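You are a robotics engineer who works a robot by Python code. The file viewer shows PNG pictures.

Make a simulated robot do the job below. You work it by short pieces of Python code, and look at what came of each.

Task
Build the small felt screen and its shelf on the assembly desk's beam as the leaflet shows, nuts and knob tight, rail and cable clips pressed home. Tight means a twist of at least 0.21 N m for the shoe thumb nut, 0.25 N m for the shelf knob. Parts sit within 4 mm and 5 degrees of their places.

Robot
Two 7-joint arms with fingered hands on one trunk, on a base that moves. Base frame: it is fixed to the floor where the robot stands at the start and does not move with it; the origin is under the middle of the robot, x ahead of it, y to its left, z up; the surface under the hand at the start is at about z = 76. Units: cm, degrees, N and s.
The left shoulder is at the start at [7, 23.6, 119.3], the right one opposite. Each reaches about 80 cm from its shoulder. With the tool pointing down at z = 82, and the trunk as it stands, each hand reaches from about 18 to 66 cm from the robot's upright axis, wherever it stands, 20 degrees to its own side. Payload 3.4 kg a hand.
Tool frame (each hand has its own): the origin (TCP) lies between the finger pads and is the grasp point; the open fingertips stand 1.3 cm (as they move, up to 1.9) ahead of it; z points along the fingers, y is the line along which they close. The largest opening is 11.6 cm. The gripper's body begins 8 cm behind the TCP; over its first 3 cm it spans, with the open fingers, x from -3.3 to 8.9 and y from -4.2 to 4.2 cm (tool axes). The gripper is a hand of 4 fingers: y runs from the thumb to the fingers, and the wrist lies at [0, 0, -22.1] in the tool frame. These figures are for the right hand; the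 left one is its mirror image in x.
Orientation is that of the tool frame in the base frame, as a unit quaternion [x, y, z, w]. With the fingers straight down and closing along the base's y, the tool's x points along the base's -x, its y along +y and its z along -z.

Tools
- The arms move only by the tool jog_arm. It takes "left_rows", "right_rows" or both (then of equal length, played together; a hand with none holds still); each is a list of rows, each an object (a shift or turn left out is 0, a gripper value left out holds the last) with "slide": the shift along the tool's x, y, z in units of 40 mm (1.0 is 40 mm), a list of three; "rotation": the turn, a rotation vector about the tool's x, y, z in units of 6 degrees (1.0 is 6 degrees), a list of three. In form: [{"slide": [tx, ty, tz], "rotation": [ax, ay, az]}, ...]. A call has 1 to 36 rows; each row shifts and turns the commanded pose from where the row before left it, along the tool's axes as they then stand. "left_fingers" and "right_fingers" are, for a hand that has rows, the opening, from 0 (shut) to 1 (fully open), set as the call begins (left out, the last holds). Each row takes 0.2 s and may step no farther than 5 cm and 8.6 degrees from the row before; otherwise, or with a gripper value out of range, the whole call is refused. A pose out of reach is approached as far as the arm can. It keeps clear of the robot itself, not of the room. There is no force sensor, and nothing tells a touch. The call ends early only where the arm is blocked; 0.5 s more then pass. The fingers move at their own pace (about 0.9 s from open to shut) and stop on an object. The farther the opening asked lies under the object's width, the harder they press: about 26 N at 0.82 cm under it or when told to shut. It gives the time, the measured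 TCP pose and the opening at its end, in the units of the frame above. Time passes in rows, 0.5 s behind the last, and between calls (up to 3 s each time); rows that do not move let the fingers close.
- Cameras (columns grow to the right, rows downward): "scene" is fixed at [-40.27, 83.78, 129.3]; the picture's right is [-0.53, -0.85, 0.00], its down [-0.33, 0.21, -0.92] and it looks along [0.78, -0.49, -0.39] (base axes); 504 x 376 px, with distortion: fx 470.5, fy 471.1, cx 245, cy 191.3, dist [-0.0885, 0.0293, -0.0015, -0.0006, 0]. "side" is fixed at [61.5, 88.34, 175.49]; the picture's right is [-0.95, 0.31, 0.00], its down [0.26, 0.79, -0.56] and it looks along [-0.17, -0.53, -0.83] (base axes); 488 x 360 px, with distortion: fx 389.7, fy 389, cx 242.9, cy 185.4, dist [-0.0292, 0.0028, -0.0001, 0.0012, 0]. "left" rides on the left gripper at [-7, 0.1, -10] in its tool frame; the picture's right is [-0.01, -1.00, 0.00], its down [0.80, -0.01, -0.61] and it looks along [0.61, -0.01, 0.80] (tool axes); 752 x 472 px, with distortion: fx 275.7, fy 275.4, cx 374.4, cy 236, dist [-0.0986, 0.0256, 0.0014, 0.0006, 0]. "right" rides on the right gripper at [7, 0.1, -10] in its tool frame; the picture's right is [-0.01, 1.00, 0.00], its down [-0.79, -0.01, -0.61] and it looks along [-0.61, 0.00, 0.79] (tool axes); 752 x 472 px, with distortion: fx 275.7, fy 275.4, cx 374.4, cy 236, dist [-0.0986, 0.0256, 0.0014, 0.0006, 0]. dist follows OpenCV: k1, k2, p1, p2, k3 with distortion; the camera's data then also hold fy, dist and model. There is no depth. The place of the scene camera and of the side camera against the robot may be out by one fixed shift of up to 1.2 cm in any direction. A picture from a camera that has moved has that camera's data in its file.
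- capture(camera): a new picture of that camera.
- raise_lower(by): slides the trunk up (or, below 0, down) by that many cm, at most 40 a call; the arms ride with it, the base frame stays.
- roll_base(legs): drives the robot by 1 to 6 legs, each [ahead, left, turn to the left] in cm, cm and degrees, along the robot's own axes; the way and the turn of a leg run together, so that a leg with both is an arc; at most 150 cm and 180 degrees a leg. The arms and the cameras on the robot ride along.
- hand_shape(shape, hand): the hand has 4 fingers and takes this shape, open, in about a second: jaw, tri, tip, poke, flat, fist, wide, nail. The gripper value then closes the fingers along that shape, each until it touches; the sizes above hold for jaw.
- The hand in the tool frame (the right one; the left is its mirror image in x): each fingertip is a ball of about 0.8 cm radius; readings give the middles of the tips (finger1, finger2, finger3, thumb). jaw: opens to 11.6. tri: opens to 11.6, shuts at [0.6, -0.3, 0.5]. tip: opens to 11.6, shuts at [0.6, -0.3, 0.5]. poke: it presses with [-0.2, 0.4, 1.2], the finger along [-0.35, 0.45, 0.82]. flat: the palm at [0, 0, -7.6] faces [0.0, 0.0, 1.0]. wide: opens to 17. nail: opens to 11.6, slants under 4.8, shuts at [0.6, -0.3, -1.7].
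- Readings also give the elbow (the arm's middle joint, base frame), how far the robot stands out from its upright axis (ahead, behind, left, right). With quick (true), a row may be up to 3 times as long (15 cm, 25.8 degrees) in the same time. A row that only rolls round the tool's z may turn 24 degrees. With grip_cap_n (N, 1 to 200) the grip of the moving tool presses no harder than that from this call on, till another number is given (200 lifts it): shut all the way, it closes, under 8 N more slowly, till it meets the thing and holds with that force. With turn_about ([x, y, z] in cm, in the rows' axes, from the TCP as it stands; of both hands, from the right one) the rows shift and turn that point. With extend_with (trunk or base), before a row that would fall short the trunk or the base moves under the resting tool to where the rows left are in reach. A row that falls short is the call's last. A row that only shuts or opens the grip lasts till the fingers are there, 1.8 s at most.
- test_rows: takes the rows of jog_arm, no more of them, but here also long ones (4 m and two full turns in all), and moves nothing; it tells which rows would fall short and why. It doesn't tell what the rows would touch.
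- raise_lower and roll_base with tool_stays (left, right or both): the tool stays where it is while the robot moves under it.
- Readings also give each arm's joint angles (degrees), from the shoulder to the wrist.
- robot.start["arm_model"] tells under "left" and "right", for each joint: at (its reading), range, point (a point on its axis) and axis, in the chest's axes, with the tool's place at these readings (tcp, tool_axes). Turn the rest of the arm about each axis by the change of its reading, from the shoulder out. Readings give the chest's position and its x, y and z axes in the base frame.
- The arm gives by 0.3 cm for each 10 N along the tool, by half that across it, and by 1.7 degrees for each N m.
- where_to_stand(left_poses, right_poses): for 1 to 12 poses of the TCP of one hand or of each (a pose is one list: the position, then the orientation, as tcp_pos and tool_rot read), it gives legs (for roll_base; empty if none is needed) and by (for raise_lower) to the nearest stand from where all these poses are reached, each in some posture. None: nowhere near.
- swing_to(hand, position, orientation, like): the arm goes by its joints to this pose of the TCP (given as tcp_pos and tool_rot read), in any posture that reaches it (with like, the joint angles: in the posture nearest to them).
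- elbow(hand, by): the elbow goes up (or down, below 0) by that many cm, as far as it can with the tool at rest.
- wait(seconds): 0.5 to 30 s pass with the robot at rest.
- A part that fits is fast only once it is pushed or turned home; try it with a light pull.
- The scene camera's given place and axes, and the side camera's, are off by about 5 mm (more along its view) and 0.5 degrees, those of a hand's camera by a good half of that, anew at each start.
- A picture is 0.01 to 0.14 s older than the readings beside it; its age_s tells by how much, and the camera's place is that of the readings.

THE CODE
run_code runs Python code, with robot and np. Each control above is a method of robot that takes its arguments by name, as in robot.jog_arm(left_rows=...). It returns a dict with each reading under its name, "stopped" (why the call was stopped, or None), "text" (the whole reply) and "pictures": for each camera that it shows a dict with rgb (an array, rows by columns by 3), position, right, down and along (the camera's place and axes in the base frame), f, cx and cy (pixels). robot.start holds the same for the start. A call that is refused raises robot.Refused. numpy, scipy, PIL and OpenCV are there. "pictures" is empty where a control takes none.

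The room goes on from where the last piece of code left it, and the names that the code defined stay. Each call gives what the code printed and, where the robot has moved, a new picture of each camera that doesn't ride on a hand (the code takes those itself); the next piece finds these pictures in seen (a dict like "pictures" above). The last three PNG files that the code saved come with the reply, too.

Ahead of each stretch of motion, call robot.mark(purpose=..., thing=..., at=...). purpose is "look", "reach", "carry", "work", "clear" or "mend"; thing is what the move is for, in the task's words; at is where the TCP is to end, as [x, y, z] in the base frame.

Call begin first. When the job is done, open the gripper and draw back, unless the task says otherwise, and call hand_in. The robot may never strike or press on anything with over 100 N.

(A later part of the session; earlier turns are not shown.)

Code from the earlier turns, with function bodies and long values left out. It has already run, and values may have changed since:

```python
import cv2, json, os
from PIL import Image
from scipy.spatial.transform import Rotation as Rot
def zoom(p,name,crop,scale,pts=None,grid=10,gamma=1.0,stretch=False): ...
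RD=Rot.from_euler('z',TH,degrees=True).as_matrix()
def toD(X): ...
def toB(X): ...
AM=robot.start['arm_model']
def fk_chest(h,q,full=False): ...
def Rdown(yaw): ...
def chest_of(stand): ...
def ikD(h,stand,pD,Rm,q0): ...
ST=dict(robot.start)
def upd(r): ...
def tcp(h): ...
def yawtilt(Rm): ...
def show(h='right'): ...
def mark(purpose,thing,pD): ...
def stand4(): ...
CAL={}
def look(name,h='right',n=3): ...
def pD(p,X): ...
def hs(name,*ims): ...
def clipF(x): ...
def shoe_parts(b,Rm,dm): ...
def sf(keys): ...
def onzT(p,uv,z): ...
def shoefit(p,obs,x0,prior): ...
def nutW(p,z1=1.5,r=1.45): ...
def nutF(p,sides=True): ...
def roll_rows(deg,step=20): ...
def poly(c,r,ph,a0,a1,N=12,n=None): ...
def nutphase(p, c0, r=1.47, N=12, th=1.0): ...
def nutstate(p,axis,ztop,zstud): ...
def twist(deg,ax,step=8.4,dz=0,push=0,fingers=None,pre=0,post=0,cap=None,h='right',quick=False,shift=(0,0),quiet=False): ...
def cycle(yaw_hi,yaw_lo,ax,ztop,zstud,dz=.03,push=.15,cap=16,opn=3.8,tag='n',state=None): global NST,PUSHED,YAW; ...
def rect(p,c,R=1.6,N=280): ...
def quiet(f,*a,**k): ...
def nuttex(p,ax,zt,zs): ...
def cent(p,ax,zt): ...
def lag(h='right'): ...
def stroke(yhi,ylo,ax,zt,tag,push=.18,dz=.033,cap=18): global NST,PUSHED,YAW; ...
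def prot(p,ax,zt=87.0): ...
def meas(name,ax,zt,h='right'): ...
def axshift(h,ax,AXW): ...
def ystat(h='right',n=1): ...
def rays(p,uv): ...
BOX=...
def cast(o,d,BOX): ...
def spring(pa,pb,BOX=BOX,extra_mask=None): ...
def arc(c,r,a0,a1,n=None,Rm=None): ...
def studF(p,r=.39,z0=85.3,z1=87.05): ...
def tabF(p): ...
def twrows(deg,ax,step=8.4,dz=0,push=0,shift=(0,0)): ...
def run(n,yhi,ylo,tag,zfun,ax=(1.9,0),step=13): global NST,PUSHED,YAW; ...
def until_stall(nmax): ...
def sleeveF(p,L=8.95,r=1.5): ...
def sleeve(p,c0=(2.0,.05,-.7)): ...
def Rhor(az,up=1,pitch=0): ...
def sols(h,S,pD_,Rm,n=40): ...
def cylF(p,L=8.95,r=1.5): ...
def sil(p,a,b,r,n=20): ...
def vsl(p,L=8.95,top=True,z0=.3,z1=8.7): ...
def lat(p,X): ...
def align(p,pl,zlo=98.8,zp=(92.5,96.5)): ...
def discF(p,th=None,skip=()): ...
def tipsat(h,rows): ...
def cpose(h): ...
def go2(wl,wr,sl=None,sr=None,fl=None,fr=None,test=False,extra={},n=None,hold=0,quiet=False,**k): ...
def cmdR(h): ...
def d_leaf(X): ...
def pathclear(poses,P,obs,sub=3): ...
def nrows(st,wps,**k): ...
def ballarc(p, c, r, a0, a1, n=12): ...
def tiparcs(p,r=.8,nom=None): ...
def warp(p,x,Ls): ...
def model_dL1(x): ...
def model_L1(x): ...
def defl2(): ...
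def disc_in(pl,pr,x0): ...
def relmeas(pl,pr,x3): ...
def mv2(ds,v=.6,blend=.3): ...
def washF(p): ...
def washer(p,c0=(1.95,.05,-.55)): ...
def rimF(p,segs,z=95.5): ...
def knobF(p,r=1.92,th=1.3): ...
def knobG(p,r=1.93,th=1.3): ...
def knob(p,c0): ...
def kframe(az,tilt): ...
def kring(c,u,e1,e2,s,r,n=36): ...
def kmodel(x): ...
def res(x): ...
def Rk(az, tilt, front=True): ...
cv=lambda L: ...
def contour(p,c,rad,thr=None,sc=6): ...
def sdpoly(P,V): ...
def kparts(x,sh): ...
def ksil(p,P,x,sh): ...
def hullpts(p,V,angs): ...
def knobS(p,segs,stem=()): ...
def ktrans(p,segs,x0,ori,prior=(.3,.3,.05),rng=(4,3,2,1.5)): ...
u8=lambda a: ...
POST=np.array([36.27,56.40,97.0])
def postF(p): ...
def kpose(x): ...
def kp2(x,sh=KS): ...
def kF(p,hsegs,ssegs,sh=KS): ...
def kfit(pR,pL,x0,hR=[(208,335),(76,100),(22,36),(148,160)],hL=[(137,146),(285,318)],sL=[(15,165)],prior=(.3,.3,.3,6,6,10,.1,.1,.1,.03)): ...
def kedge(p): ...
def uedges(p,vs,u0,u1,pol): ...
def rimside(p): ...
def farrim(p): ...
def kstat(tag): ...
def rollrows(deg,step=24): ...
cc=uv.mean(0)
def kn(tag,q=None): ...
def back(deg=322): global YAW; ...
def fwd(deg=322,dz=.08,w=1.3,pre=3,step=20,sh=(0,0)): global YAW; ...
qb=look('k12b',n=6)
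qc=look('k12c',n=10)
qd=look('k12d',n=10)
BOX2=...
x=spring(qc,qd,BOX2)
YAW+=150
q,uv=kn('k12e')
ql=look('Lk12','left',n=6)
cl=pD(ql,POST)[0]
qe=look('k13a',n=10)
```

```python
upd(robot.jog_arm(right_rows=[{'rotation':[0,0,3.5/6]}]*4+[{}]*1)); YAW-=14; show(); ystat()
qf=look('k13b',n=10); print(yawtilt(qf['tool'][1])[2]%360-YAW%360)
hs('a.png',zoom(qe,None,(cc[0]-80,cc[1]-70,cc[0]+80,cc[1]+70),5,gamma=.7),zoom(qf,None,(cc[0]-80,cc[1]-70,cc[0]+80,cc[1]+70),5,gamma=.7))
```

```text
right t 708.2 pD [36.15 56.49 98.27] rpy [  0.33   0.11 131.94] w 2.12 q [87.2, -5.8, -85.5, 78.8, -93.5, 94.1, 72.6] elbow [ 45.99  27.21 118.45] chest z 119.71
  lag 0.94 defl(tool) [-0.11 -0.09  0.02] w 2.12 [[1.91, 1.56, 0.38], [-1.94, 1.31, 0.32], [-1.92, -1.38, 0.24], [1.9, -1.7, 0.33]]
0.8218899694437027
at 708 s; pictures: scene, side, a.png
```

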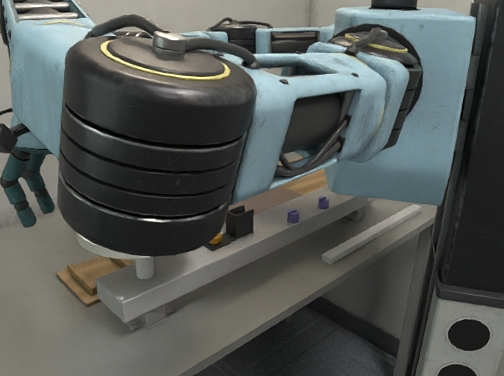

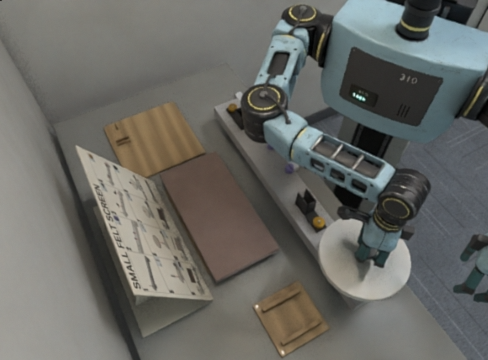

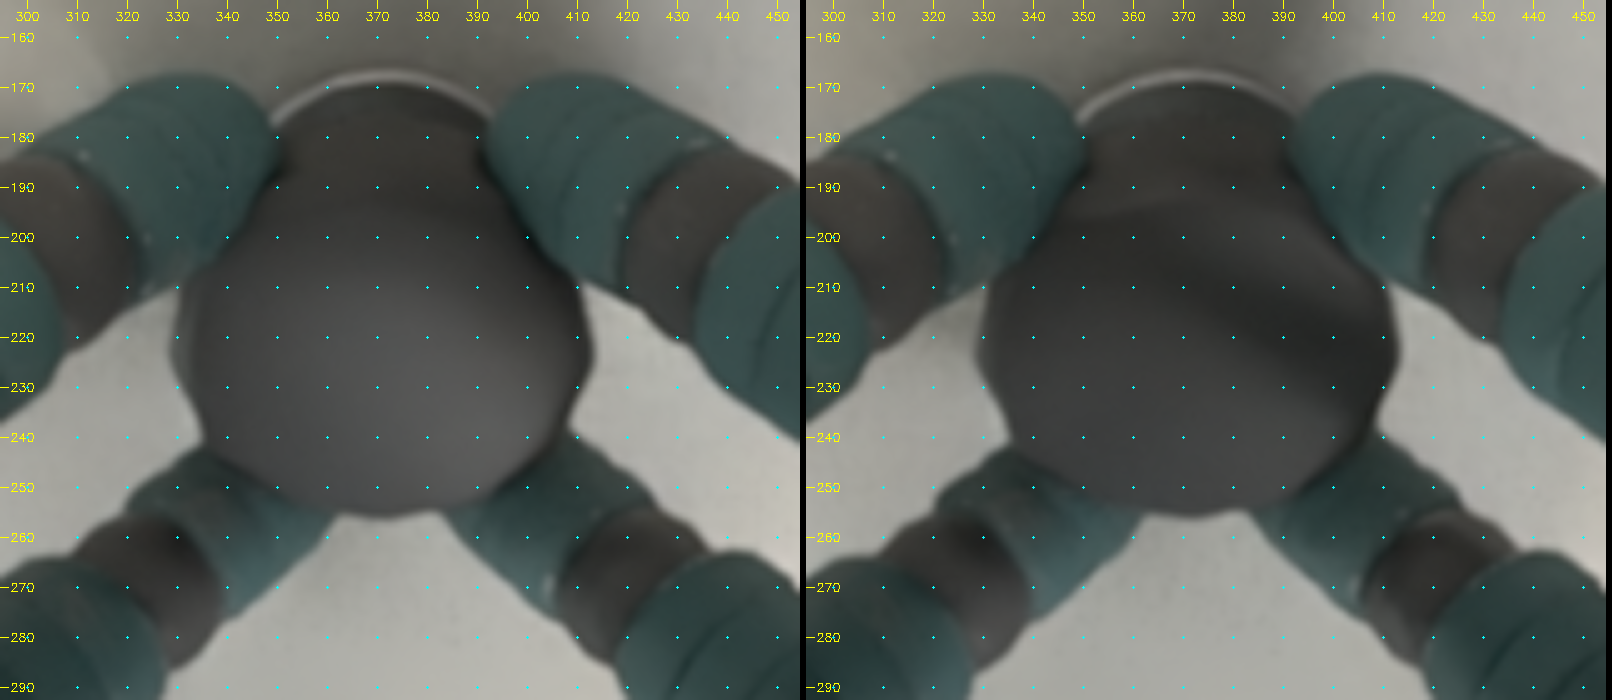

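```python
mark('clear','shelf knob',tcp('right')[0])
upd(robot.jog_arm(right_rows=[{}]*3,right_fingers=5.0/11.6)); qg=look('k13c',n=10)
x=spring(qf,qg,BOX2); print('torque',x[5]/1.7); kn(None,qg)
ql=look('Lk13','left',n=6); cl=pD(ql,POST)[0]
hs('a.png',zoom(qg,None,(0,0,752,472),1.4,gamma=.8,grid=0),zoom(ql,None,(cl[0]-45,cl[1]-35,cl[0]+45,cl[1]+35),9,gamma=.6))
print(list(CAL.keys()))
```

```text
46024 shift(tool) [0.148, -0.035, -0.021] rot(tool) [-0.009, 0.022, 1.014] sd [0.005, 0.004, 0.008, 0.003, 0.004, 0.003]
torque 0.5967397500139079
post in tool [-0.04  0.06  2.93] knob in tool [ 0.04 -0.01 -0.26] knob-post [0.12 0.   3.18] spin 18.2 R 1.969
['D0', 'L0', 'L1', 'R0', 'R1', 'R2', 'R3', 'S0', 'R4', 'R5', 'R6', 'R7', 'R8', 'R9', 'R10', 'R11', 'R12', 'R13', 'R14', 'R15', 'R16', 'R17', 'R18', 'R19', 'R20', 'R21', 'R22', 'R23', 'R24', 'R25', 'R26', 'R27', 'R28', 'R29', 'R30', 'R31', 'R32', 'R33', 'R34', 'R35', 'R36', 'R37', 'R38', 'R39', 'R40', 'R41', 'R42', 'R43', 'R44', 'R45', 'R46', 'R47', 'R48', 'R49', 'R50', 'R51', 'R52', 'n1a', 'n2b', 'n2a', 'n3b', 'n3a', 'n4b', 'n4a', 'n5b', 'n5a', 'n5m', 'n6b', 'n6a', 'n7b', 'n7a', 'n8b', 'n8a', 'n9b', 'n9a', 'n10b', 'n10a', 'n11b', 'n11a', 'n12b', 'n12a', 'n13b', 'n13a', 'n14b', 'n14a', 'n15b', 'n15a', 'n16b', 'n16a', 'n17b', 'n17a', 'n18b', 'n18a', 'n18m', 'n18n', 'n18o', 'n18p', 'n19a', 'n19g', 'n19h', 'n19i', 'n19j', 'n20a', 'n20g', 'n20b', 'n20c', 'n20d', 'tray5', 'nB1', 'nB2', 'nB3', 'sL1', 'sL2', 'm0', 'm1b', 'm1a', 'm2a', 'm3a', 'm4a', 'm5a', 'mb', 'm6a', 'm7a', 'm8a', 'm9a', 'm10a', 'm11a', 'm12a', 'm13a', 'm14a', 'mc', 'md', 'me', 'mf', 'mg', 'sv1', 'sv2', 'sv3', 'sv4', 'sv5', 'sv6', 'sv7', 'sv8', 'sv9', 'L2', 'sv10', 'sv11', 'L3', 'sv12', 'dL1', 'dR1', 'dL2', 'dR2', 'dL3', 'dR3', 'dL4', 'dR4', 'dL5', 'dR5', 'dL6', 'dR6',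 'dL7', 'dR7', 'L4', 'w1', 'w2', 'w3', 'w4', 'w5', 'w6', 'w7', 'L5', 'w8', 'w9', 'w10', 'w11', 'L6', 'k1', 'k2', 'k3', 'k4', 'k5', 'L7', 'k6', 'L8', 'k8', 'k9', 'L9', 'k10', 'k11', 'k12', 'k13', 'k14', 'kpre.png', 'kin', 'kgr', 'Lpost', 'kov', 'Lkov', 'kov2', 'kov3', 'Lkov3', 'Lk4', 'Lk5', 'Lk6', 'k7', 'Lk7', 'k9g', 'Lk9', 'k11g', 'Lk11', 'k12a', 'k12b', 'k12c', 'k12d', 'k12e', 'Lk12', 'k13a', 'k13b', 'k13c', 'Lk13']
at 710 s; pictures: scene, side, a.png
```

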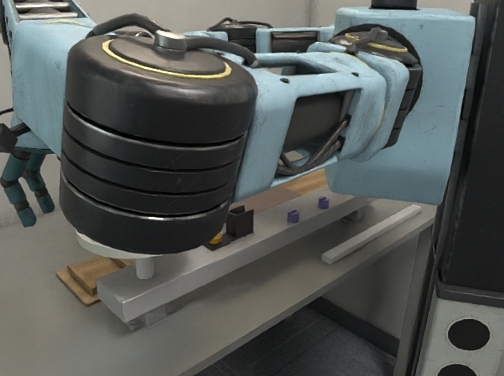

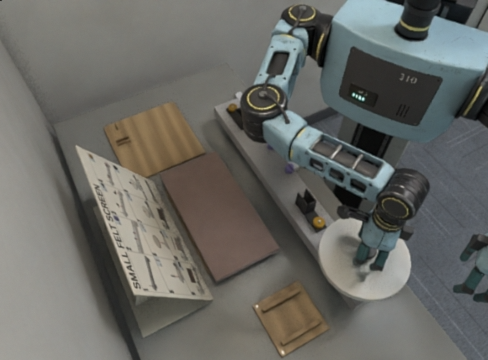

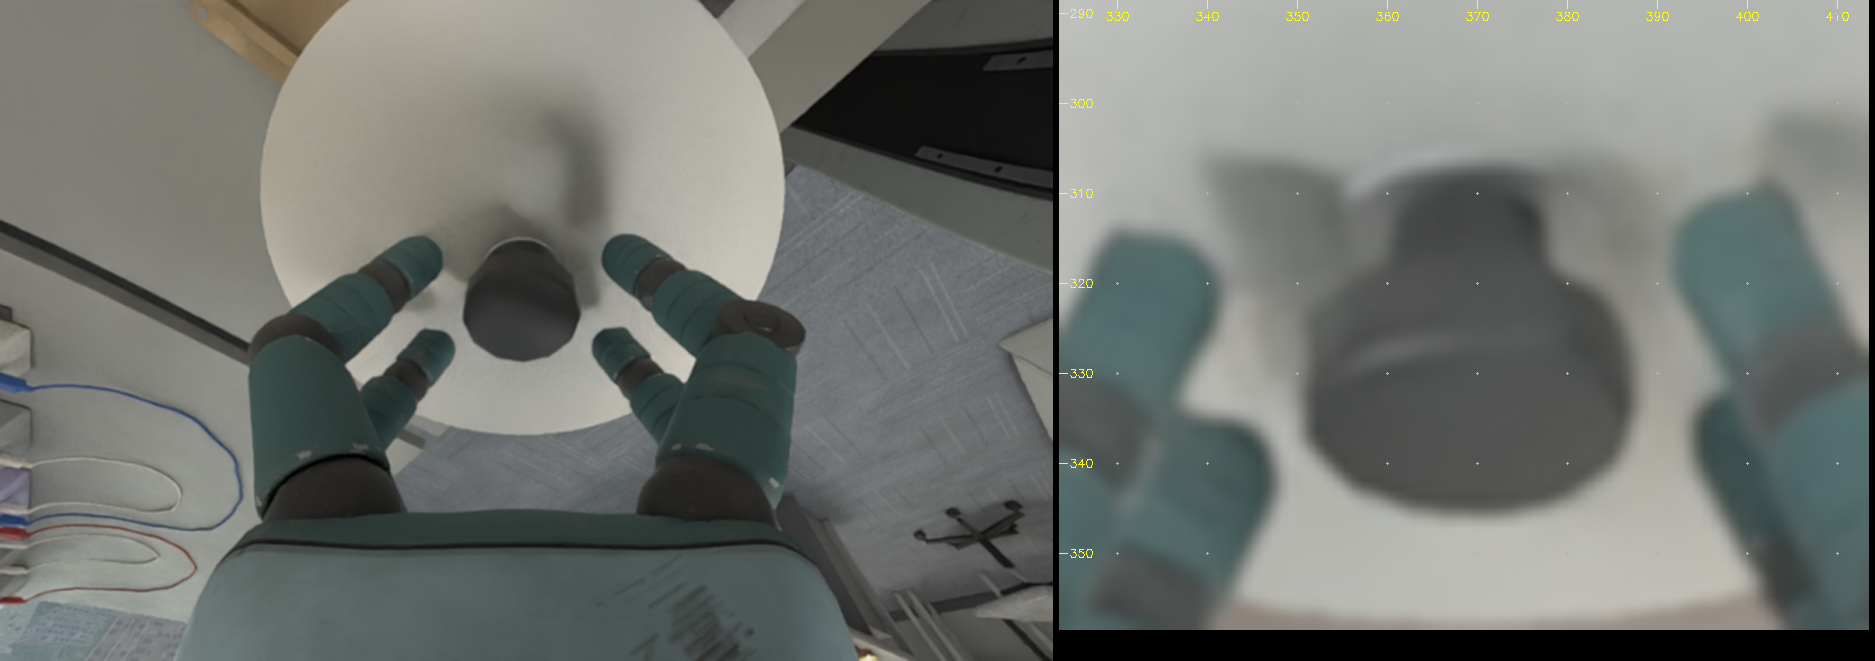

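```python
import os; print([f for f in os.listdir('.') if f.endswith('.png')])
def rect(p,o,eu,ev,w,h,s=30,gamma=1):
    u,v=np.meshgrid(np.arange(0,w,1/s),np.arange(0,h,1/s)); X=np.array(o)+u[...,None]*np.array(eu)+v[...,None]*np.array(ev)
    uv=pD(p,X.reshape(-1,3)).reshape(*u.shape,2).astype(np.float32); im=cv2.remap(p['rgb'].astype(np.float32),uv[...,0],uv[...,1],cv2.INTER_CUBIC)
    return u8(255*(np.clip(im,0,255)/255)**gamma)
top=np.array([82.6,43.5,102.5]); dn=np.array([68.2-82.6,0,76.4-102.5]); Hh=np.linalg.norm(dn); dn/=Hh
# choose the picture that sees the leaflet best
best=[]
for k,q in CAL.items():
    if 'along' not in q: continue
    C=np.array([top+[0,-41*a_,0]+dn*Hh*b_ for a_ in(0,.5,1) for b_ in(0,.5,1)]); d=(toB(C)-q['position'])@np.array(q['along'])
    if d.min()<=1: continue
    uv=pD(q,C); H_,W_=q['rgb'].shape[:2]; ok=((uv[:,0]>0)&(uv[:,0]<W_)&(uv[:,1]>0)&(uv[:,1]<H_)).mean()
    best.append((round(ok,2),round(cv2.contourArea(cv2.convexHull(uv.astype(np.float32)))),k))
print(sorted(best,reverse=True)[:25])
```

```text
['fx.png', 'a.png', 'R0.png', 'c.png', 'n.png', 'S0.png', 'L0.png', 'b.png']
[(np.float64(1.0), 32937, 'R1'), (np.float64(1.0), 15174, 'S0'), (np.float64(1.0), 8797, 'D0'), (np.float64(0.78), 109633, 'nB3'), (np.float64(0.78), 38461, 'R0'), (np.float64(0.78), 17465, 'Lpost'), (np.float64(0.78), 17460, 'L4'), (np.float64(0.78), 17428, 'Lkov3'), (np.float64(0.78), 17428, 'Lk11'), (np.float64(0.78), 17428, 'L5'), (np.float64(0.78), 17427, 'Lk9'), (np.float64(0.78), 17426, 'Lk4'), (np.float64(0.78), 17425, 'Lk5'), (np.float64(0.78), 17424, 'Lkov'), (np.float64(0.78), 17418, 'Lk13'), (np.float64(0.78), 17418, 'L8'), (np.float64(0.78), 17417, 'Lk6'), (np.float64(0.78), 17416, 'L6'), (np.float64(0.78), 17415, 'Lk12'), (np.float64(0.78), 17411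, 'Lk7'), (np.float64(0.78), 17409, 'L7'), (np.float64(0.78), 17406, 'L9'), (np.float64(0.67), 1083579, 'k13'), (np.float64(0.67), 61052, 'R2'), (np.float64(0.67), 54614, 'k11')]
at 710 s; pictures: none, as the robot has not moved
```

```python
Image.fromarray(rect(CAL['nB3'],top+[0,2,0]-dn*1,[0,-1,0],dn,46,Hh+2,40)).save('a.png')
Image.fromarray(rect(CAL['R1'],top+[0,2,0]-dn*1,[0,-1,0],dn,46,Hh+2,36)).save('b.png')
Image.fromarray(rect(CAL['kpre.png'],top+[0,2,0]+dn*12,[0,-1,0],dn,28,Hh-11,55)).save('c.png')
```

```text
at 710 s; pictures: a.png, b.png, c.png
```

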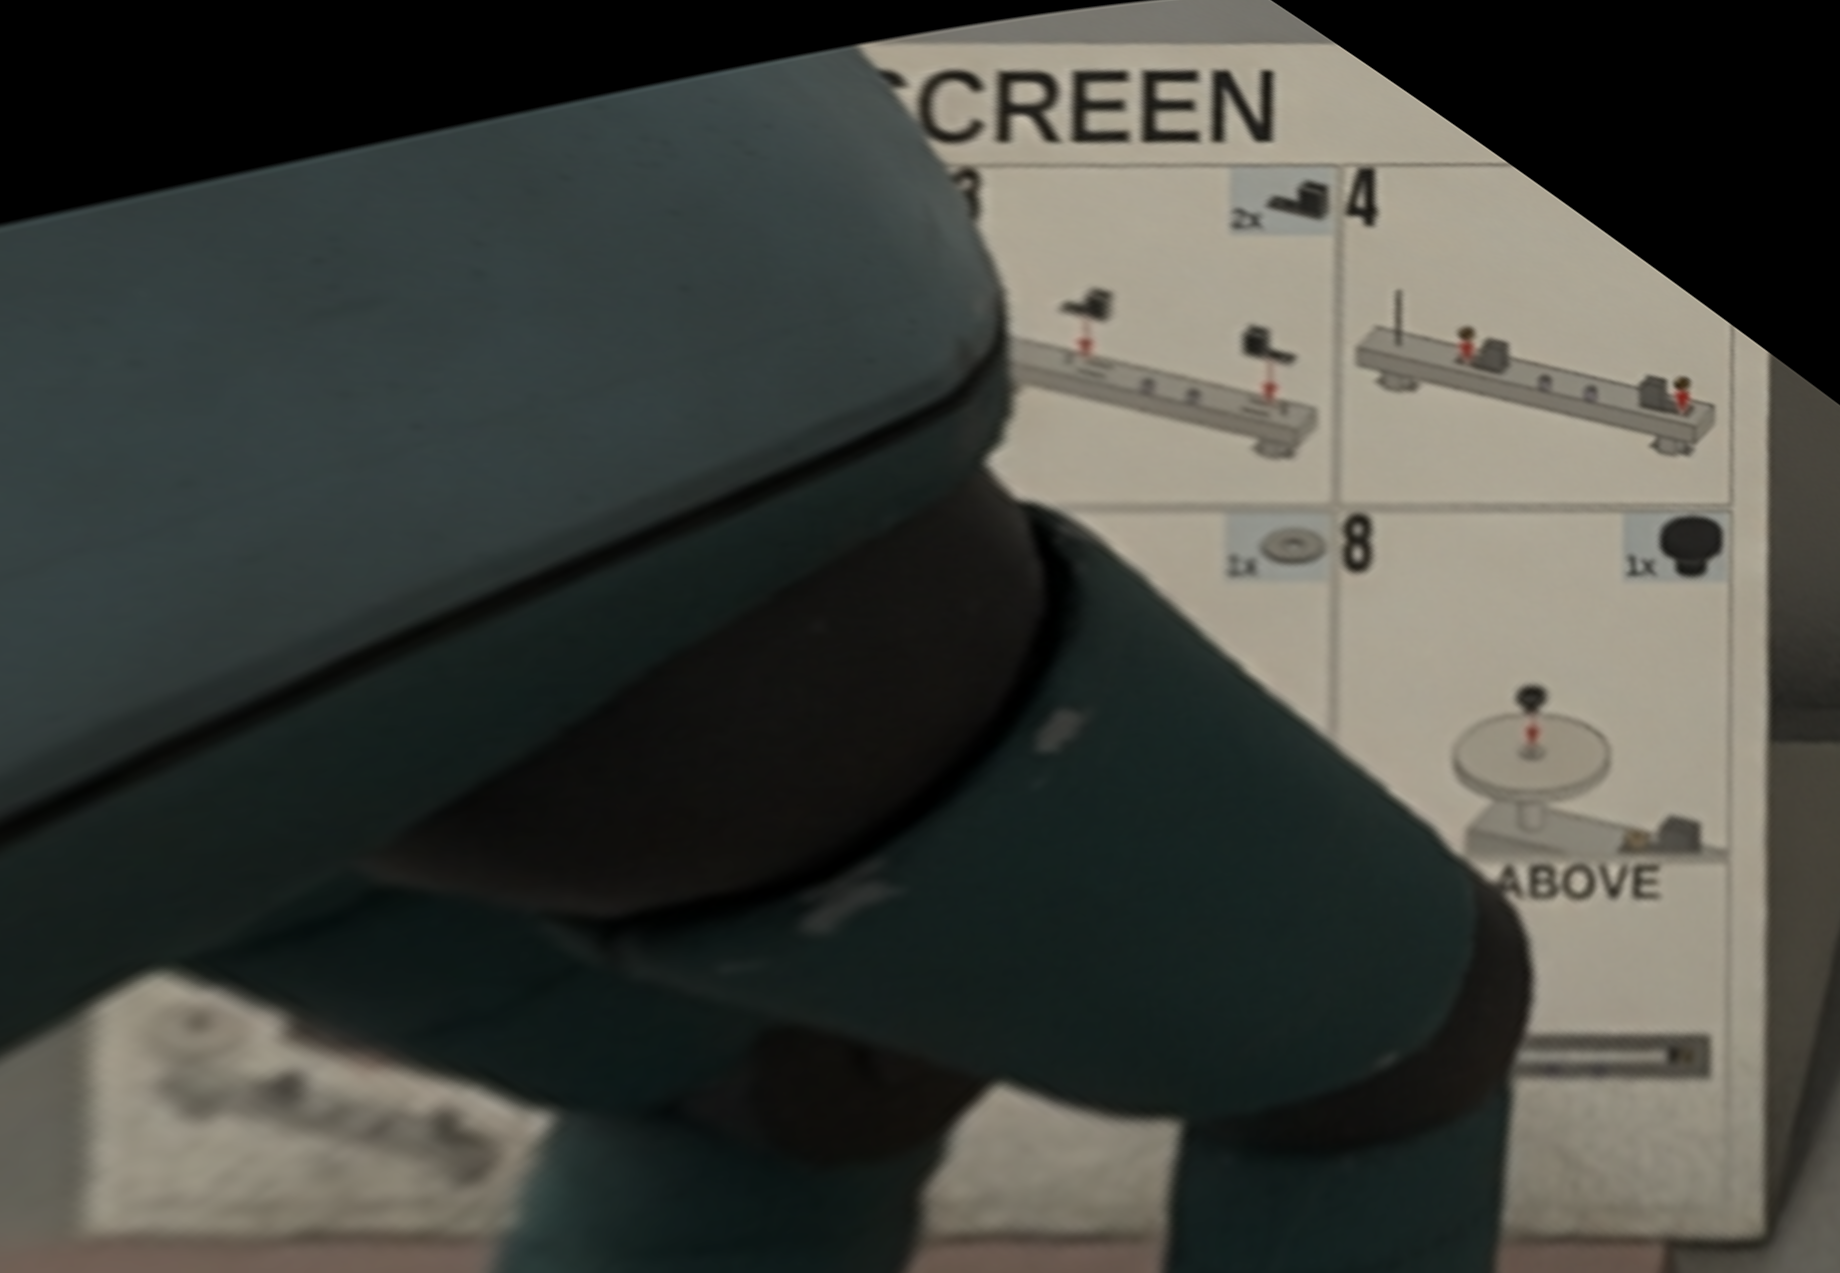

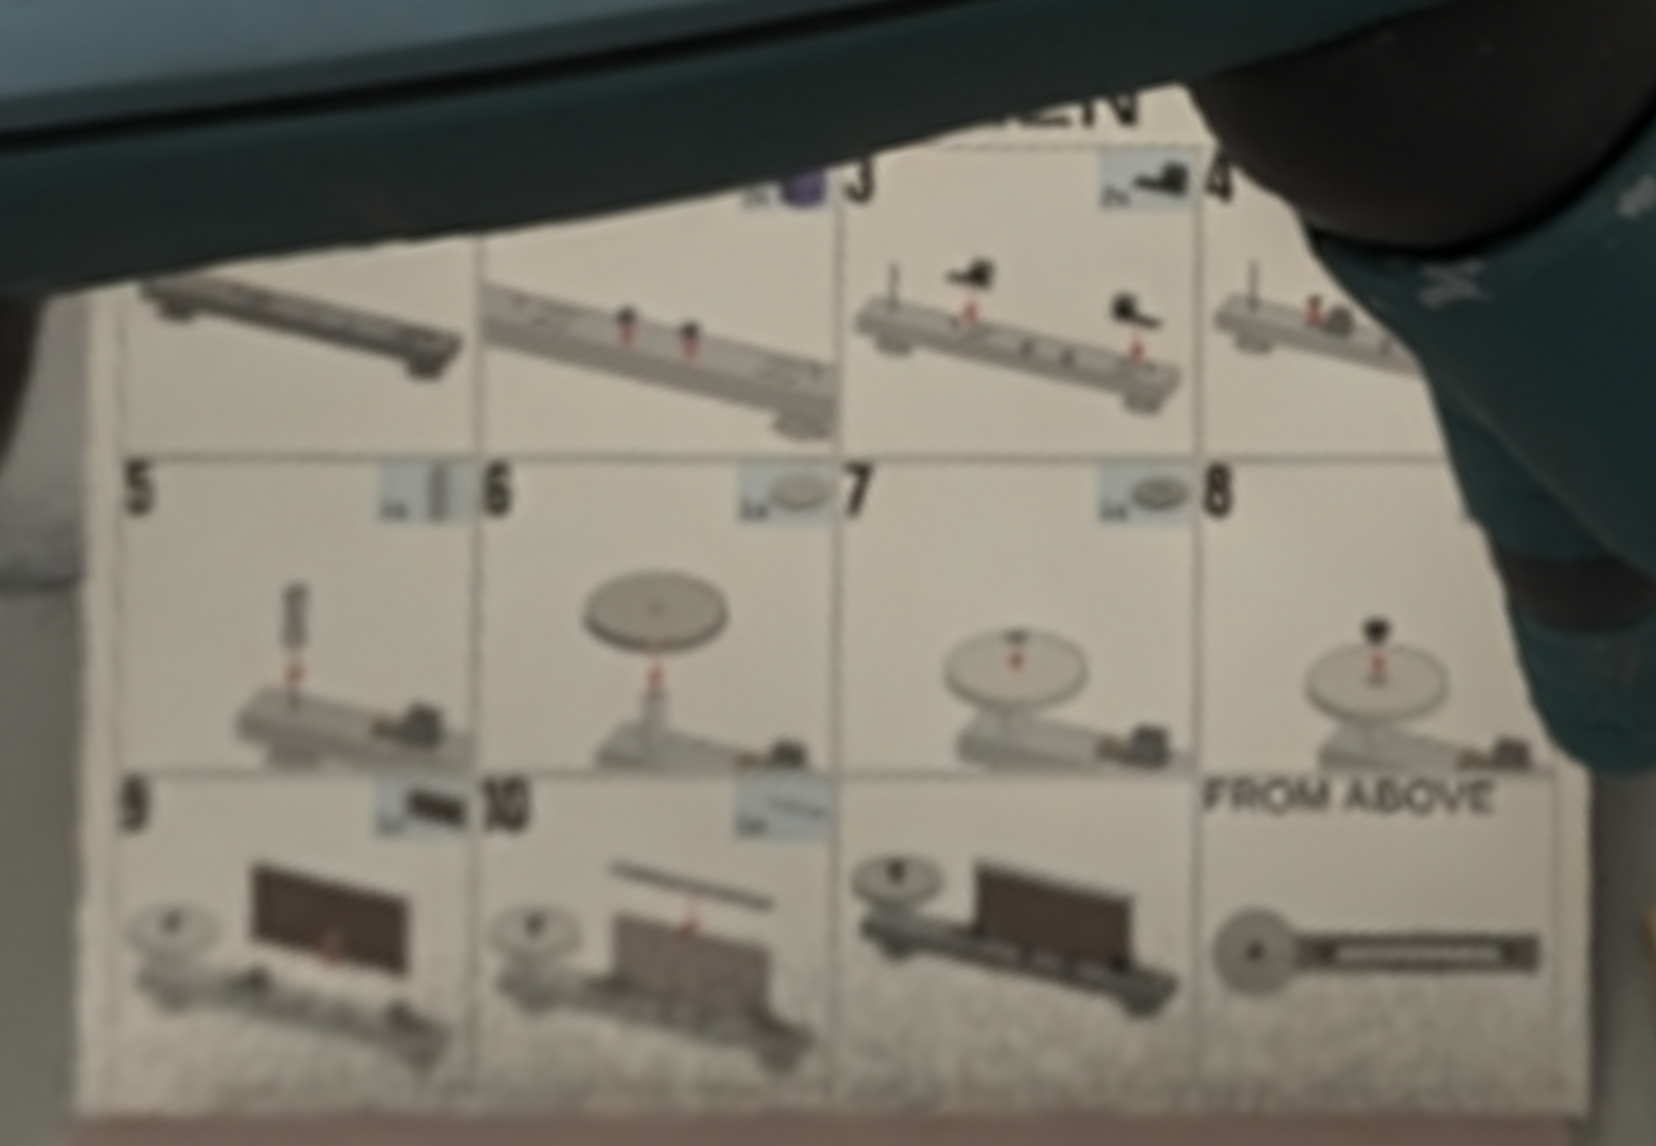

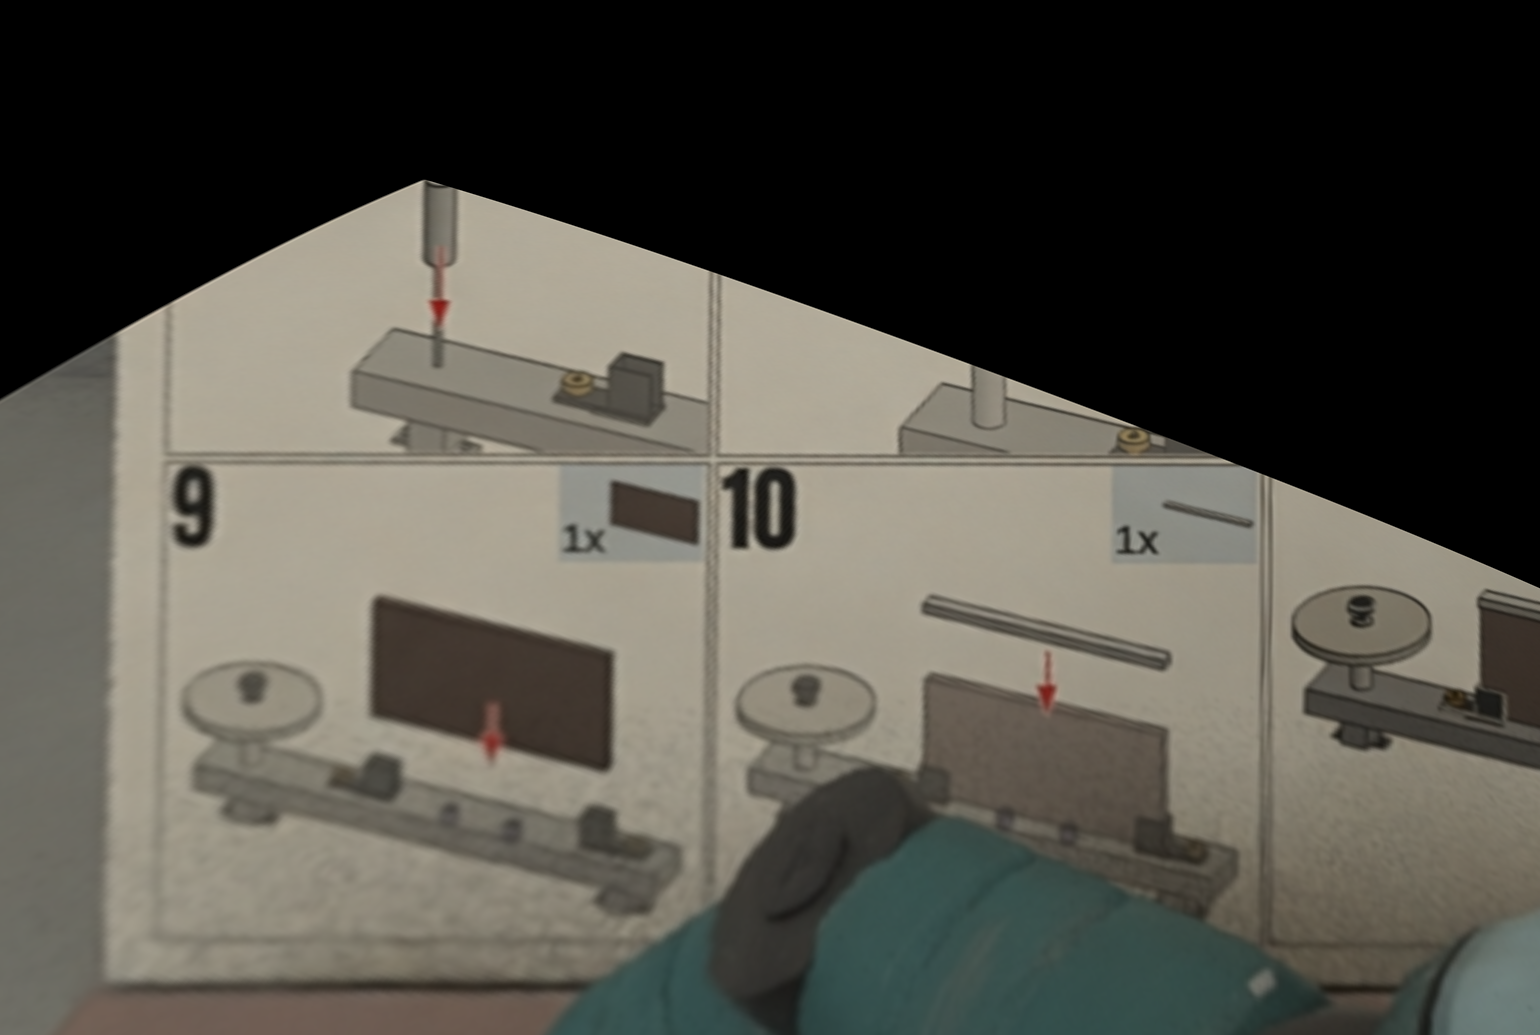

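```python
def vis(q,C,m=5):
    d=(toB(C)-q['position'])@np.array(q['along'])
    if d.min()<=1: return 0
    uv=pD(q,C); H_,W_=q['rgb'].shape[:2]; return ((uv[:,0]>m)&(uv[:,0]<W_-m)&(uv[:,1]>m)&(uv[:,1]<H_-m)).mean()
for nm,C in(('Lend',np.array([[46.9,40.55,79.8],[65.7,40.55,79.8]])),('Rend',np.array([[46.9,2.6,79.8],[65.7,2.6,79.8]]))):
    o=[]
    for k,q in CAL.items():
        if 'along' in q and vis(q,C)==1: o.append((round(float(np.linalg.norm(np.diff(pD(q,C),axis=0)))),k,np.round(toD(q['position'])).astype(int).tolist()))
    print(nm,sorted(o,reverse=True)[:22])
print(ST['text'][-1500:])
```

```text
Lend [(325, 'dR1', [64, 40, 93]), (261, 'kin', [56, 28, 96]), (260, 'kgr', [56, 28, 96]), (239, 'R31', [37, 43, 103]), (238, 'dR4', [63, 41, 103]), (234, 'kpre.png', [56, 25, 97]), (234, 'k14', [56, 25, 97]), (229, 'R35', [36, 43, 104]), (177, 'mf', [34, 35, 98]), (175, 'mg', [34, 34, 98]), (166, 'dL2', [43, 72, 89]), (165, 'R9', [33, 18, 96]), (165, 'R11', [33, 18, 96]), (165, 'R10', [33, 18, 96]), (162, 'R8', [33, 18, 97]), (159, 'dL3', [43, 72, 91]), (158, 'k6', [40, 65, 109]), (156, 'k5', [40, 65, 110]), (156, 'R14', [33, 18, 99]), (156, 'R13', [33, 18, 99]), (154, 'k4', [40, 64, 110]), (153, 'R12', [33, 18, 99])]
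Rend [(386, 'sv7', [54, -2, 92]), (332, 'sv8', [54, -2, 95]), (330, 'w4', [67, -12, 87]), (327, 'w3', [67, -12, 87]), (322, 'w2', [67, -12, 87]), (318, 'sv6', [54, -2, 96]), (315, 'R5', [62, -12, 88]), (309, 'R4', [62, -12, 89]), (291, 'w5', [67, -12, 89]), (277, 'R6', [62, -12, 91]), (257, 'w1', [67, -12, 91]), (253, 'R46', [65, -19, 91]), (228, 'R43', [64, -19, 94]), (228, 'R20', [68, -27, 91]), (222, 'nB2', [71, -21, 89]), (215, 'R3', [62, -13, 97]), (197, 'nB1', [71, -21, 92]), (187, 'R41', [36, -10, 100]), (181, 'k13', [50, 34, 98]), (176, 'n18a', [33, -1, 97]), (173, 'R40', [36, -10, 102]), (168, 'R39', [36, -10, 104])]
time_s: 709.7
left_tcp_pos: [11.9, 75.52, 105.07]
left_tool_rot: [0.924, -0.381, 0.001, 0.001]
left_width: 5.46
left_shape: jaw
left_fingertips: [[-1.85, 3.5, 0.56], [1.93, 3.48, 0.43], [1.84, -3.59, 0.4], [-1.88, -3.66, 0.42]]
left_joint angles: [101.4, 77.2, -87.7, 121.9, -80.7, 100.0, 49.7]
left_elbow: [-18.35, 74.72, 121.59]
right_tcp_pos: [24.9, 62.29, 98.35]
right_tool_rot: [0.945, -0.327, -0.001, 0.004]
right_width: 5.06
right_shape: jaw
right_fingertips: [[1.92, 3.32, 0.47], [-1.9, 3.39, 0.42], [-1.92, -3.35, 0.33], [1.88, -3.34, 0.44]]
right_joint angles: [87.2, -5.8, -85.5, 78.8, -93.5, 94.2, 73.3]
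right_elbow: [39.97, 35.47, 118.45]
right joints allow a turn about the tool's z of: [100.0, -240.0]
trunk travel left (down, up): [-70.5, 23.5]
robot x, y, heading: [2.5, 26.78, 40.7]
stands out: [46.9, 26.3, 56.4, 29.2]
chest position: [2.64, 27.41, 119.73]
chest axes: [[0.7551, 0.6556, -0.0026], [-0.6556, 0.7551, -0.0016], [0.0009, 0.0029, 1.0]]
at 710 s; pictures: none, as the robot has not moved
```

```python
def boxpts(lo,hi,n=12):
    lo=np.array(lo,float);hi=np.array(hi,float); o=[]
    for i in range(3):
        j,k=[m for m in range(3) if m!=i]
        for a in(0,1):
            for b in(0,1):
                A=lo.copy();A[j]=[lo,hi][a][j];A[k]=[lo,hi][b][k];B=A.copy();B[i]=hi[i]; o.append(np.linspace(A,B,n))
    return np.vstack(o)
def front(q,X): return X[((toB(X)-q['position'])@np.array(q['along']))>1]
PB=boxpts([46.9,2.6,78.2],[65.7,40.55,79.8])
ims=[zoom(CAL[k],None,(0,0,752,472),1.3,grid=0,pts=pD(CAL[k],front(CAL[k],PB)),gamma=.8) for k in('dR1','dL2','w2','R46')]
Image.fromarray(np.vstack([np.hstack(ims[:2]),np.hstack(ims[2:])])).save('a.png')
```

```text
at 710 s; pictures: a.png
```

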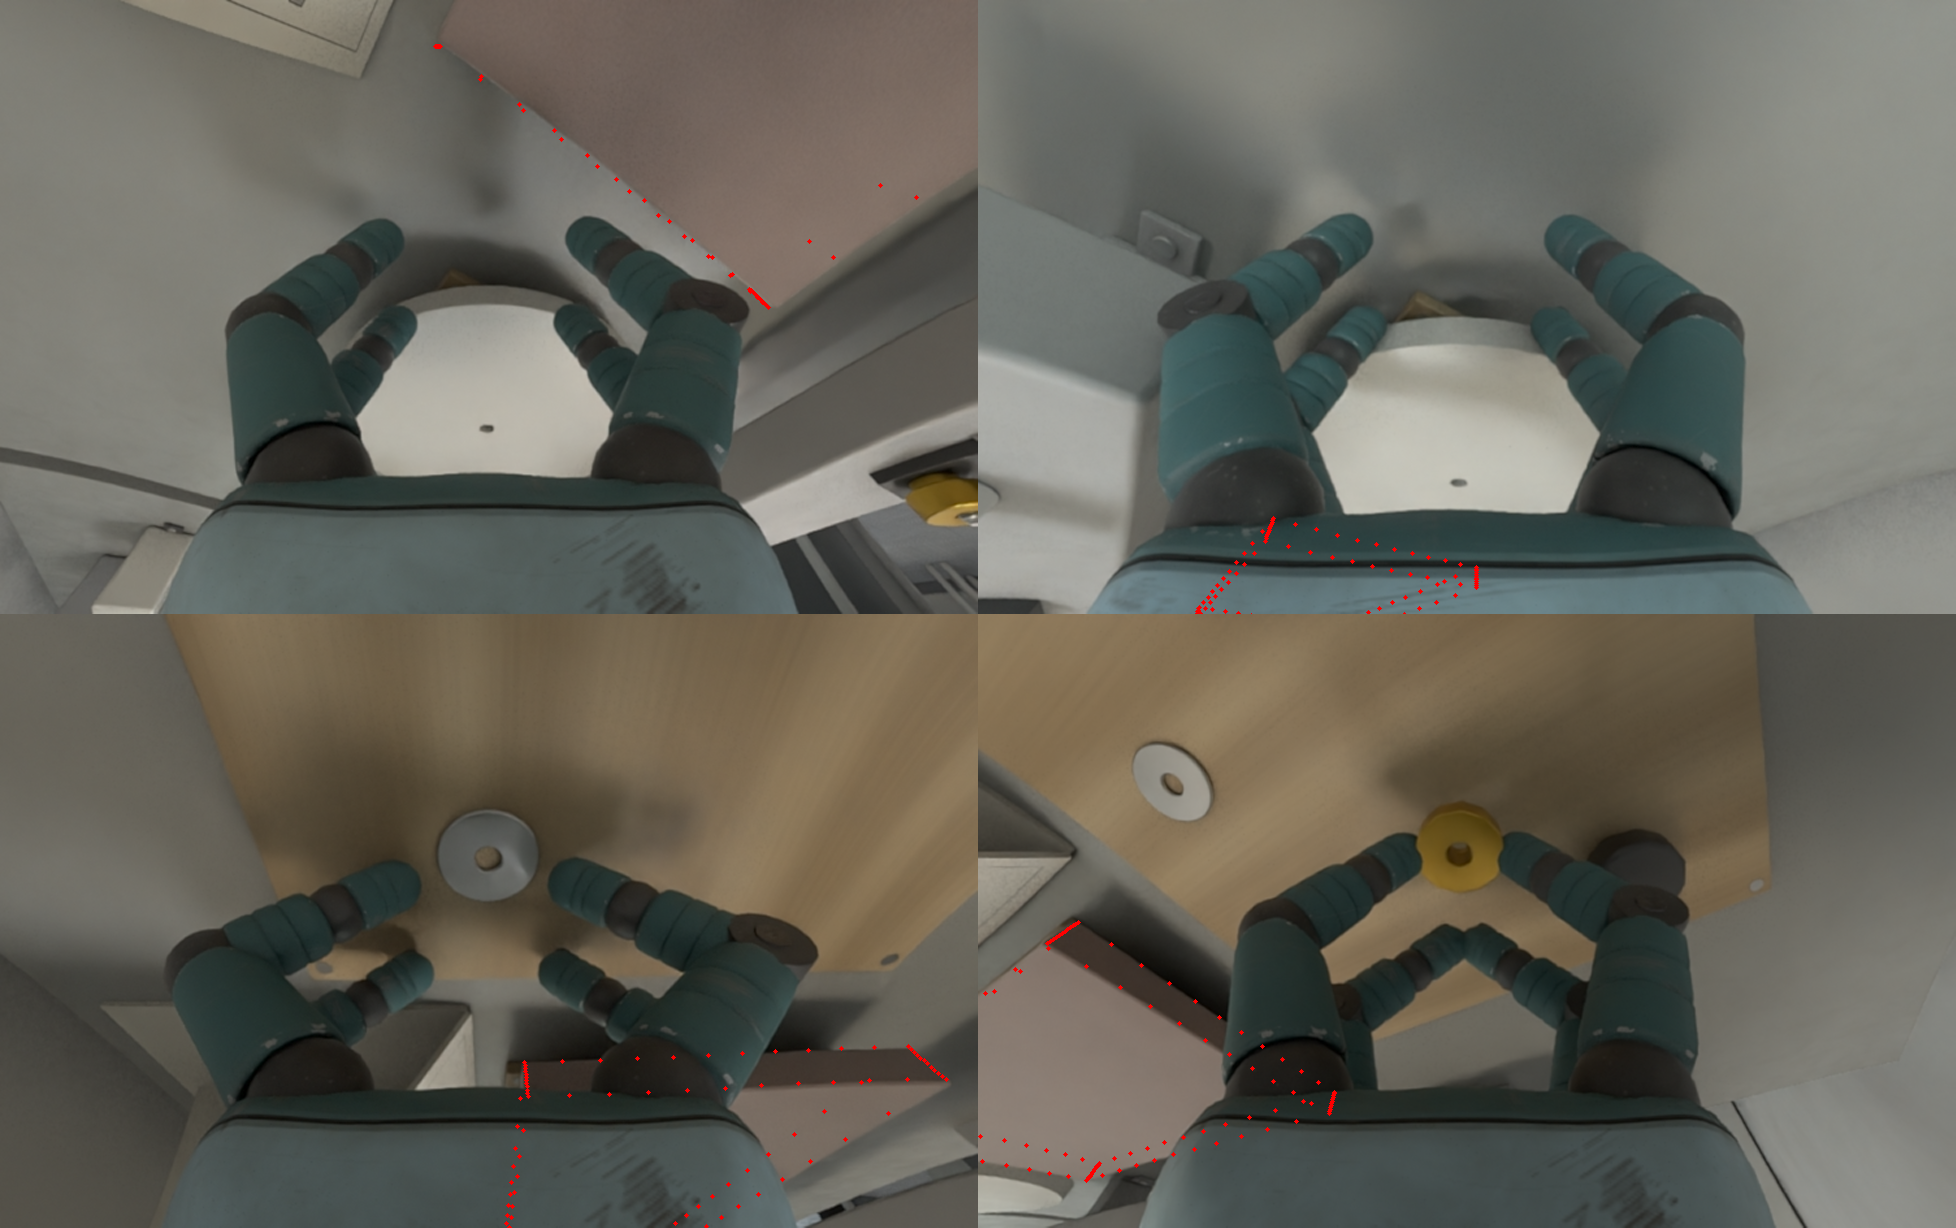

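```python
def Rl(rho):  # base-frame rotation about the desk's l axis, far edge up
    return RD@Rot.from_euler('y',-rho,degrees=True).as_matrix()@RD.T
def hposes(C,rho,yaw,ag=0.,half=21.5,zo=.45):
    M=Rot.from_euler('y',-rho,degrees=True).as_matrix(); Rm=Rl(rho)@Rdown(yaw)
    return [(np.array(C,float)+M@np.array([ag,sg*half,zo]),Rm) for sg in(1,-1)]
PATH=[((56.3,21.58,79),0),((56.0,21,84),0),((54,19.5,90),15),((49,18.2,96),40),((42,17.9,100),68),((36.3,17.9,101.5),90),((36.3,17.9,94.8),90)]
def dense(PATH,n=4):
    o=[]
    for (a,ra),(b,rb) in zip(PATH[:-1],PATH[1:]):
        for f in np.linspace(0,1,n,endpoint=False): o.append((np.array(a)*(1-f)+np.array(b)*f,ra*(1-f)+rb*f))
    return o+[(np.array(PATH[-1][0],float),PATH[-1][1])]
def armpts(h,S,q):
    c,Rc=chest_of(S); T,A,pts,_=fk_chest(h,q,True); P_=toD(pts@Rc.T+c); return P_
def track(h,S,poses,q0):
    q=np.array(q0,float); out=[]
    for t_,R_ in poses:
        q,e,el=ikD(h,S,t_,R_,q); out.append((q.copy(),e,el))
    return out
rg={h:np.array(AM[h]['range'],float) for h in('left','right')}
print(rg['left'].T); print(np.round(armpts('left',stand4(),ST['left_joint angles']),1))
for yaw in(90,-90):
  for S in((-4,19,0,115),(-8,19,0,108),(0,19,0,119)):
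    for i,h in enumerate(('left','right')):
        ps=[hposes(C,r_,yaw)[i] for C,r_ in dense(PATH,2)]
        ss=sols(h,S,ps[0][0],ps[0][1],16)
        print(yaw,S,h,len(ss))
        for m,q0,el in ss[:3]:
            tr=track(h,S,ps,q0); Q=np.array([t[0] for t in tr]); mg=np.minimum(Q-rg[h][:,0],rg[h][:,1]-Q).min(0)
            print('   ',np.round(Q[0]).astype(int),'->',np.round(Q[-1]).astype(int),'err %.2f'%max(t[1] for t in tr),'marg',round(mg.min()),'el',np.round(tr[0][2]),np.round(tr[-1][2]))
```

```text
[[ -66.  -23. -147.    2. -164. -115. -172.]
 [ 170.  147.  147.  144.  164.  115.  172.]]
[[  5.   43.8 119.8]
 [  1.7  49.6 119.8]
 [ -0.8  57.5 120.1]
 [ -3.7  76.5 121.7]
 [  6.1  76.6 123.8]
 [ 25.7  71.1 127.4]
 [ 25.7  71.1 121.9]]
90 (-4, 19, 0, 115) left 12
    [  66   23  -66   47 -115   85   20] -> [ 113   11 -145  142 -162  113  151] err 9.60 marg 2 el [ 27.  51. 106.] [ 28.  46. 124.]
    [  78   25  -96   47   90  -75 -158] -> [-45  24 -14 142 -81 -27 -95] err 6.23 marg 2 el [ 28.  52. 110.] [-13.  53.  95.]
    [  84   24 -110   47  102  -70 -158] -> [-42  32 -18 142 -79 -35 -92] err 6.23 marg 2 el [ 29.  51. 111.] [-11.  56.  96.]
90 (-4, 19, 0, 115) right 13
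    [  83   18 -107   45  -81   71   27] -> [ 113   14 -145  142 -162  113  150] err 10.97 marg 2 el [ 29. -10. 111.] [ 28. -10. 124.]
    [ 78  19 -96  45 -91  75  27] -> [ 113   14 -145  142 -162  113  150] err 10.97 marg 2 el [ 29. -11. 109.] [ 28. -10. 124.]
    [  84   18 -111   45  -78   70   27] -> [ 113   14 -145  142 -162  113  150] err 10.97 marg 2 el [ 29. -10. 111.] [ 28. -10. 124.]
90 (-8, 19, 0, 108) left 4
    [  85    7 -104   14  -76   82    6] -> [ 121   13 -145  142 -162  113  150] err 8.21 marg 2 el [ 26.  43. 105.] [ 23.  47. 120.]
    [  89    5 -145   14  -36   78    3] -> [ 121   13 -145  142 -162  113  150] err 8.21 marg 2 el [ 26.  43. 105.] [ 23.  47. 120.]
    [  89    5 -145   14  -36   78    3] -> [ 121   13 -145  142 -162  113  150] err 8.21 marg 2 el [ 26.  43. 105.] [ 23.  47. 120.]
90 (-8, 19, 0, 108) right 0
90 (0, 19, 0, 119) left 14
    [ 74  33 -96  61 -95  71  30] -> [ 108   10 -145  142 -162  113  152] err 12.16 marg 2 el [ 30.  55. 112.] [ 33.  46. 125.]
    [  78   32 -103   61  -90   68   30] -> [ 108   10 -145  142 -162  113  152] err 12.16 marg 2 el [ 31.  55. 113.] [ 33.  46. 125.]
    [  79   32 -106   61  -88   67   30] -> [ 108   10 -145  142 -162  113  152] err 12.16 marg 2 el [ 31.  55. 114.] [ 33.  46. 125.]
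90 (0, 19, 0, 119) right 9
    [ 74  27 -97  60 -96  71  36] -> [ 108   13 -145  142 -162  113  151] err 13.37 marg 2 el [ 31. -14. 112.] [ 33.  -9. 125.]
    [  67   27  -84   60 -106   77   35] -> [ 108   13 -145  142 -162  113  151] err 13.37 marg 2 el [ 31. -14. 109.] [ 33.  -9. 125.]
    [  63   26  -76   60 -112   80   33] -> [ 108   13 -145  142 -162  113  151] err 13.37 marg 2 el [ 30. -14. 108.] [ 33.  -9. 125.]
-90 (-4, 19, 0, 115) left 11
    [  81   24 -103   47   96  -72   22] -> [-43  29 -16 142 -80 -33  87] err 6.23 marg 2 el [ 28.  51. 110.] [-12.  55.  95.]
    [ 79  25 -97  47  90 -75  22] -> [-45  24 -15 142 -81 -28  86] err 6.23 marg 2 el [ 28.  52. 110.] [-13.  53.  95.]
    [ 76  25 -90  47  85 -77  22] -> [-45  22 -14 142 -81 -26  85] err 6.23 marg 2 el [ 28.  52. 109.] [-14.  52.  95.]
-90 (-4, 19, 0, 115) right 15
    [  83   18 -107   45   99  -71   27] -> [  81   65 -145  142  -56  -96  120] err 6.54 marg 2 el [ 29. -10. 111.] [ 15. -29. 111.]
    [ 71  18 -77  45  72 -82  26] -> [-48  20  -7 142 -82 -20  89] err 6.54 marg 2 el [ 28. -11. 107.] [-15. -14.  96.]
    [ 68  18 -69  45  66 -84  25] -> [-48  20  -7 142 -82 -20  89] err 6.54 marg 2 el [ 28. -10. 106.] [-15. -14.  96.]
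-90 (-8, 19, 0, 108) left 10
    [ 79   7 -57  14  56 -87   5] -> [-34 -15  -7 142  10 -17 -25] err 7.16 marg 2 el [ 26.  43. 105.] [-14.  35.  85.]
    [ 81   8 -74  14  73 -85   6] -> [-33  -7  -8 142 -12 -17   1] err 7.16 marg 2 el [ 26.  43. 105.] [-13.  39.  84.]
    [ 81   7 -69  14  69 -86   6] -> [-33  -9  -8 142  -6 -16  -7] err 7.16 marg 2 el [ 26.  43. 105.] [-14.  38.  84.]
-90 (-8, 19, 0, 108) right 0
-90 (0, 19, 0, 119) left 13
    [ 72  33 -93  61  82 -72  30] -> [-50  38 -21 140 -95 -42 104] err 6.04 marg 2 el [ 30.  55. 111.] [ -9.  59. 103.]
    [ 70  33 -88  61  79 -74  30] -> [-51  37 -20 140 -96 -41 105] err 6.04 marg 2 el [ 30.  55. 111.] [ -9.  58. 103.]
    [  80   31 -109   61   94  -65   30] -> [-48  41 -23 140 -93 -46 104] err 6.04 marg 2 el [ 31.  55. 114.] [ -7.  60. 103.]
-90 (0, 19, 0, 119) right 12
    [ 71  27 -90  60  79 -74  35] -> [  69   63 -145  140  -65 -102  120] err 6.37 marg 2 el [ 31. -14. 111.] [ 19. -28. 112.]
    [  79   26 -106   60   92  -67   36] -> [  69   63 -145  140  -65 -102  120] err 6.37 marg 2 el [ 32. -14. 113.] [ 19. -28. 112.]
    [ 67  26 -83  60  73 -77  34] -> [ -59   14   -6  140 -122  -18  126] err 6.37 marg 2 el [ 31. -14. 109.] [-15. -11. 103.]
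at 710 s; pictures: none, as the robot has not moved
```

```python
C=np.array([[a_,l_,0] for a_ in(-70,-50,-30) for l_ in(-20,20,60)],float)
o=[]
for k,q in CAL.items():
    if 'along' not in q: continue
    d=(toB(C)-q['position'])@np.array(q['along']); uv=pD(q,C); H_,W_=q['rgb'].shape[:2]
    ok=(d>5)&(uv[:,0]>0)&(uv[:,0]<W_)&(uv[:,1]>0)&(uv[:,1]<H_)&~((uv[:,1]>190)&(abs(uv[:,0]-374)<200))
    o.append((int(ok.sum()),k))
o=sorted(o,reverse=True); print(o[:30])
G=np.array([[a_,l_,0] for a_ in np.arange(-70,21,10) for l_ in np.arange(-20,61,10)],float)
ks=[k for _,k in o[:4]]
ims=[zoom(CAL[k],None,(0,0,752,472),1.3,grid=0,pts=pD(CAL[k],front(CAL[k],G)),gamma=.7) for k in ks]
Image.fromarray(np.vstack([np.hstack(ims[:2]),np.hstack(ims[2:])])).save('a.png')
```

```text
[(8, 'sv3'), (8, 'sv2'), (7, 'w1'), (7, 'sv4'), (7, 'sv1'), (7, 'nB2'), (7, 'nB1'), (7, 'k13c'), (7, 'k13b'), (7, 'R2'), (6, 'w6'), (6, 'tray5'), (6, 'nB3'), (6, 'n20d'), (6, 'n20c'), (6, 'n18p'), (6, 'kpre.png'), (6, 'kgr'), (6, 'k14'), (6, 'k1'), (6, 'dR7'), (6, 'dR6'), (6, 'dR5'), (6, 'dR4'), (6, 'R9'), (6, 'R8'), (6, 'R7'), (6, 'R6'), (6, 'R5'), (6, 'R4')]
at 710 s; pictures: a.png
```

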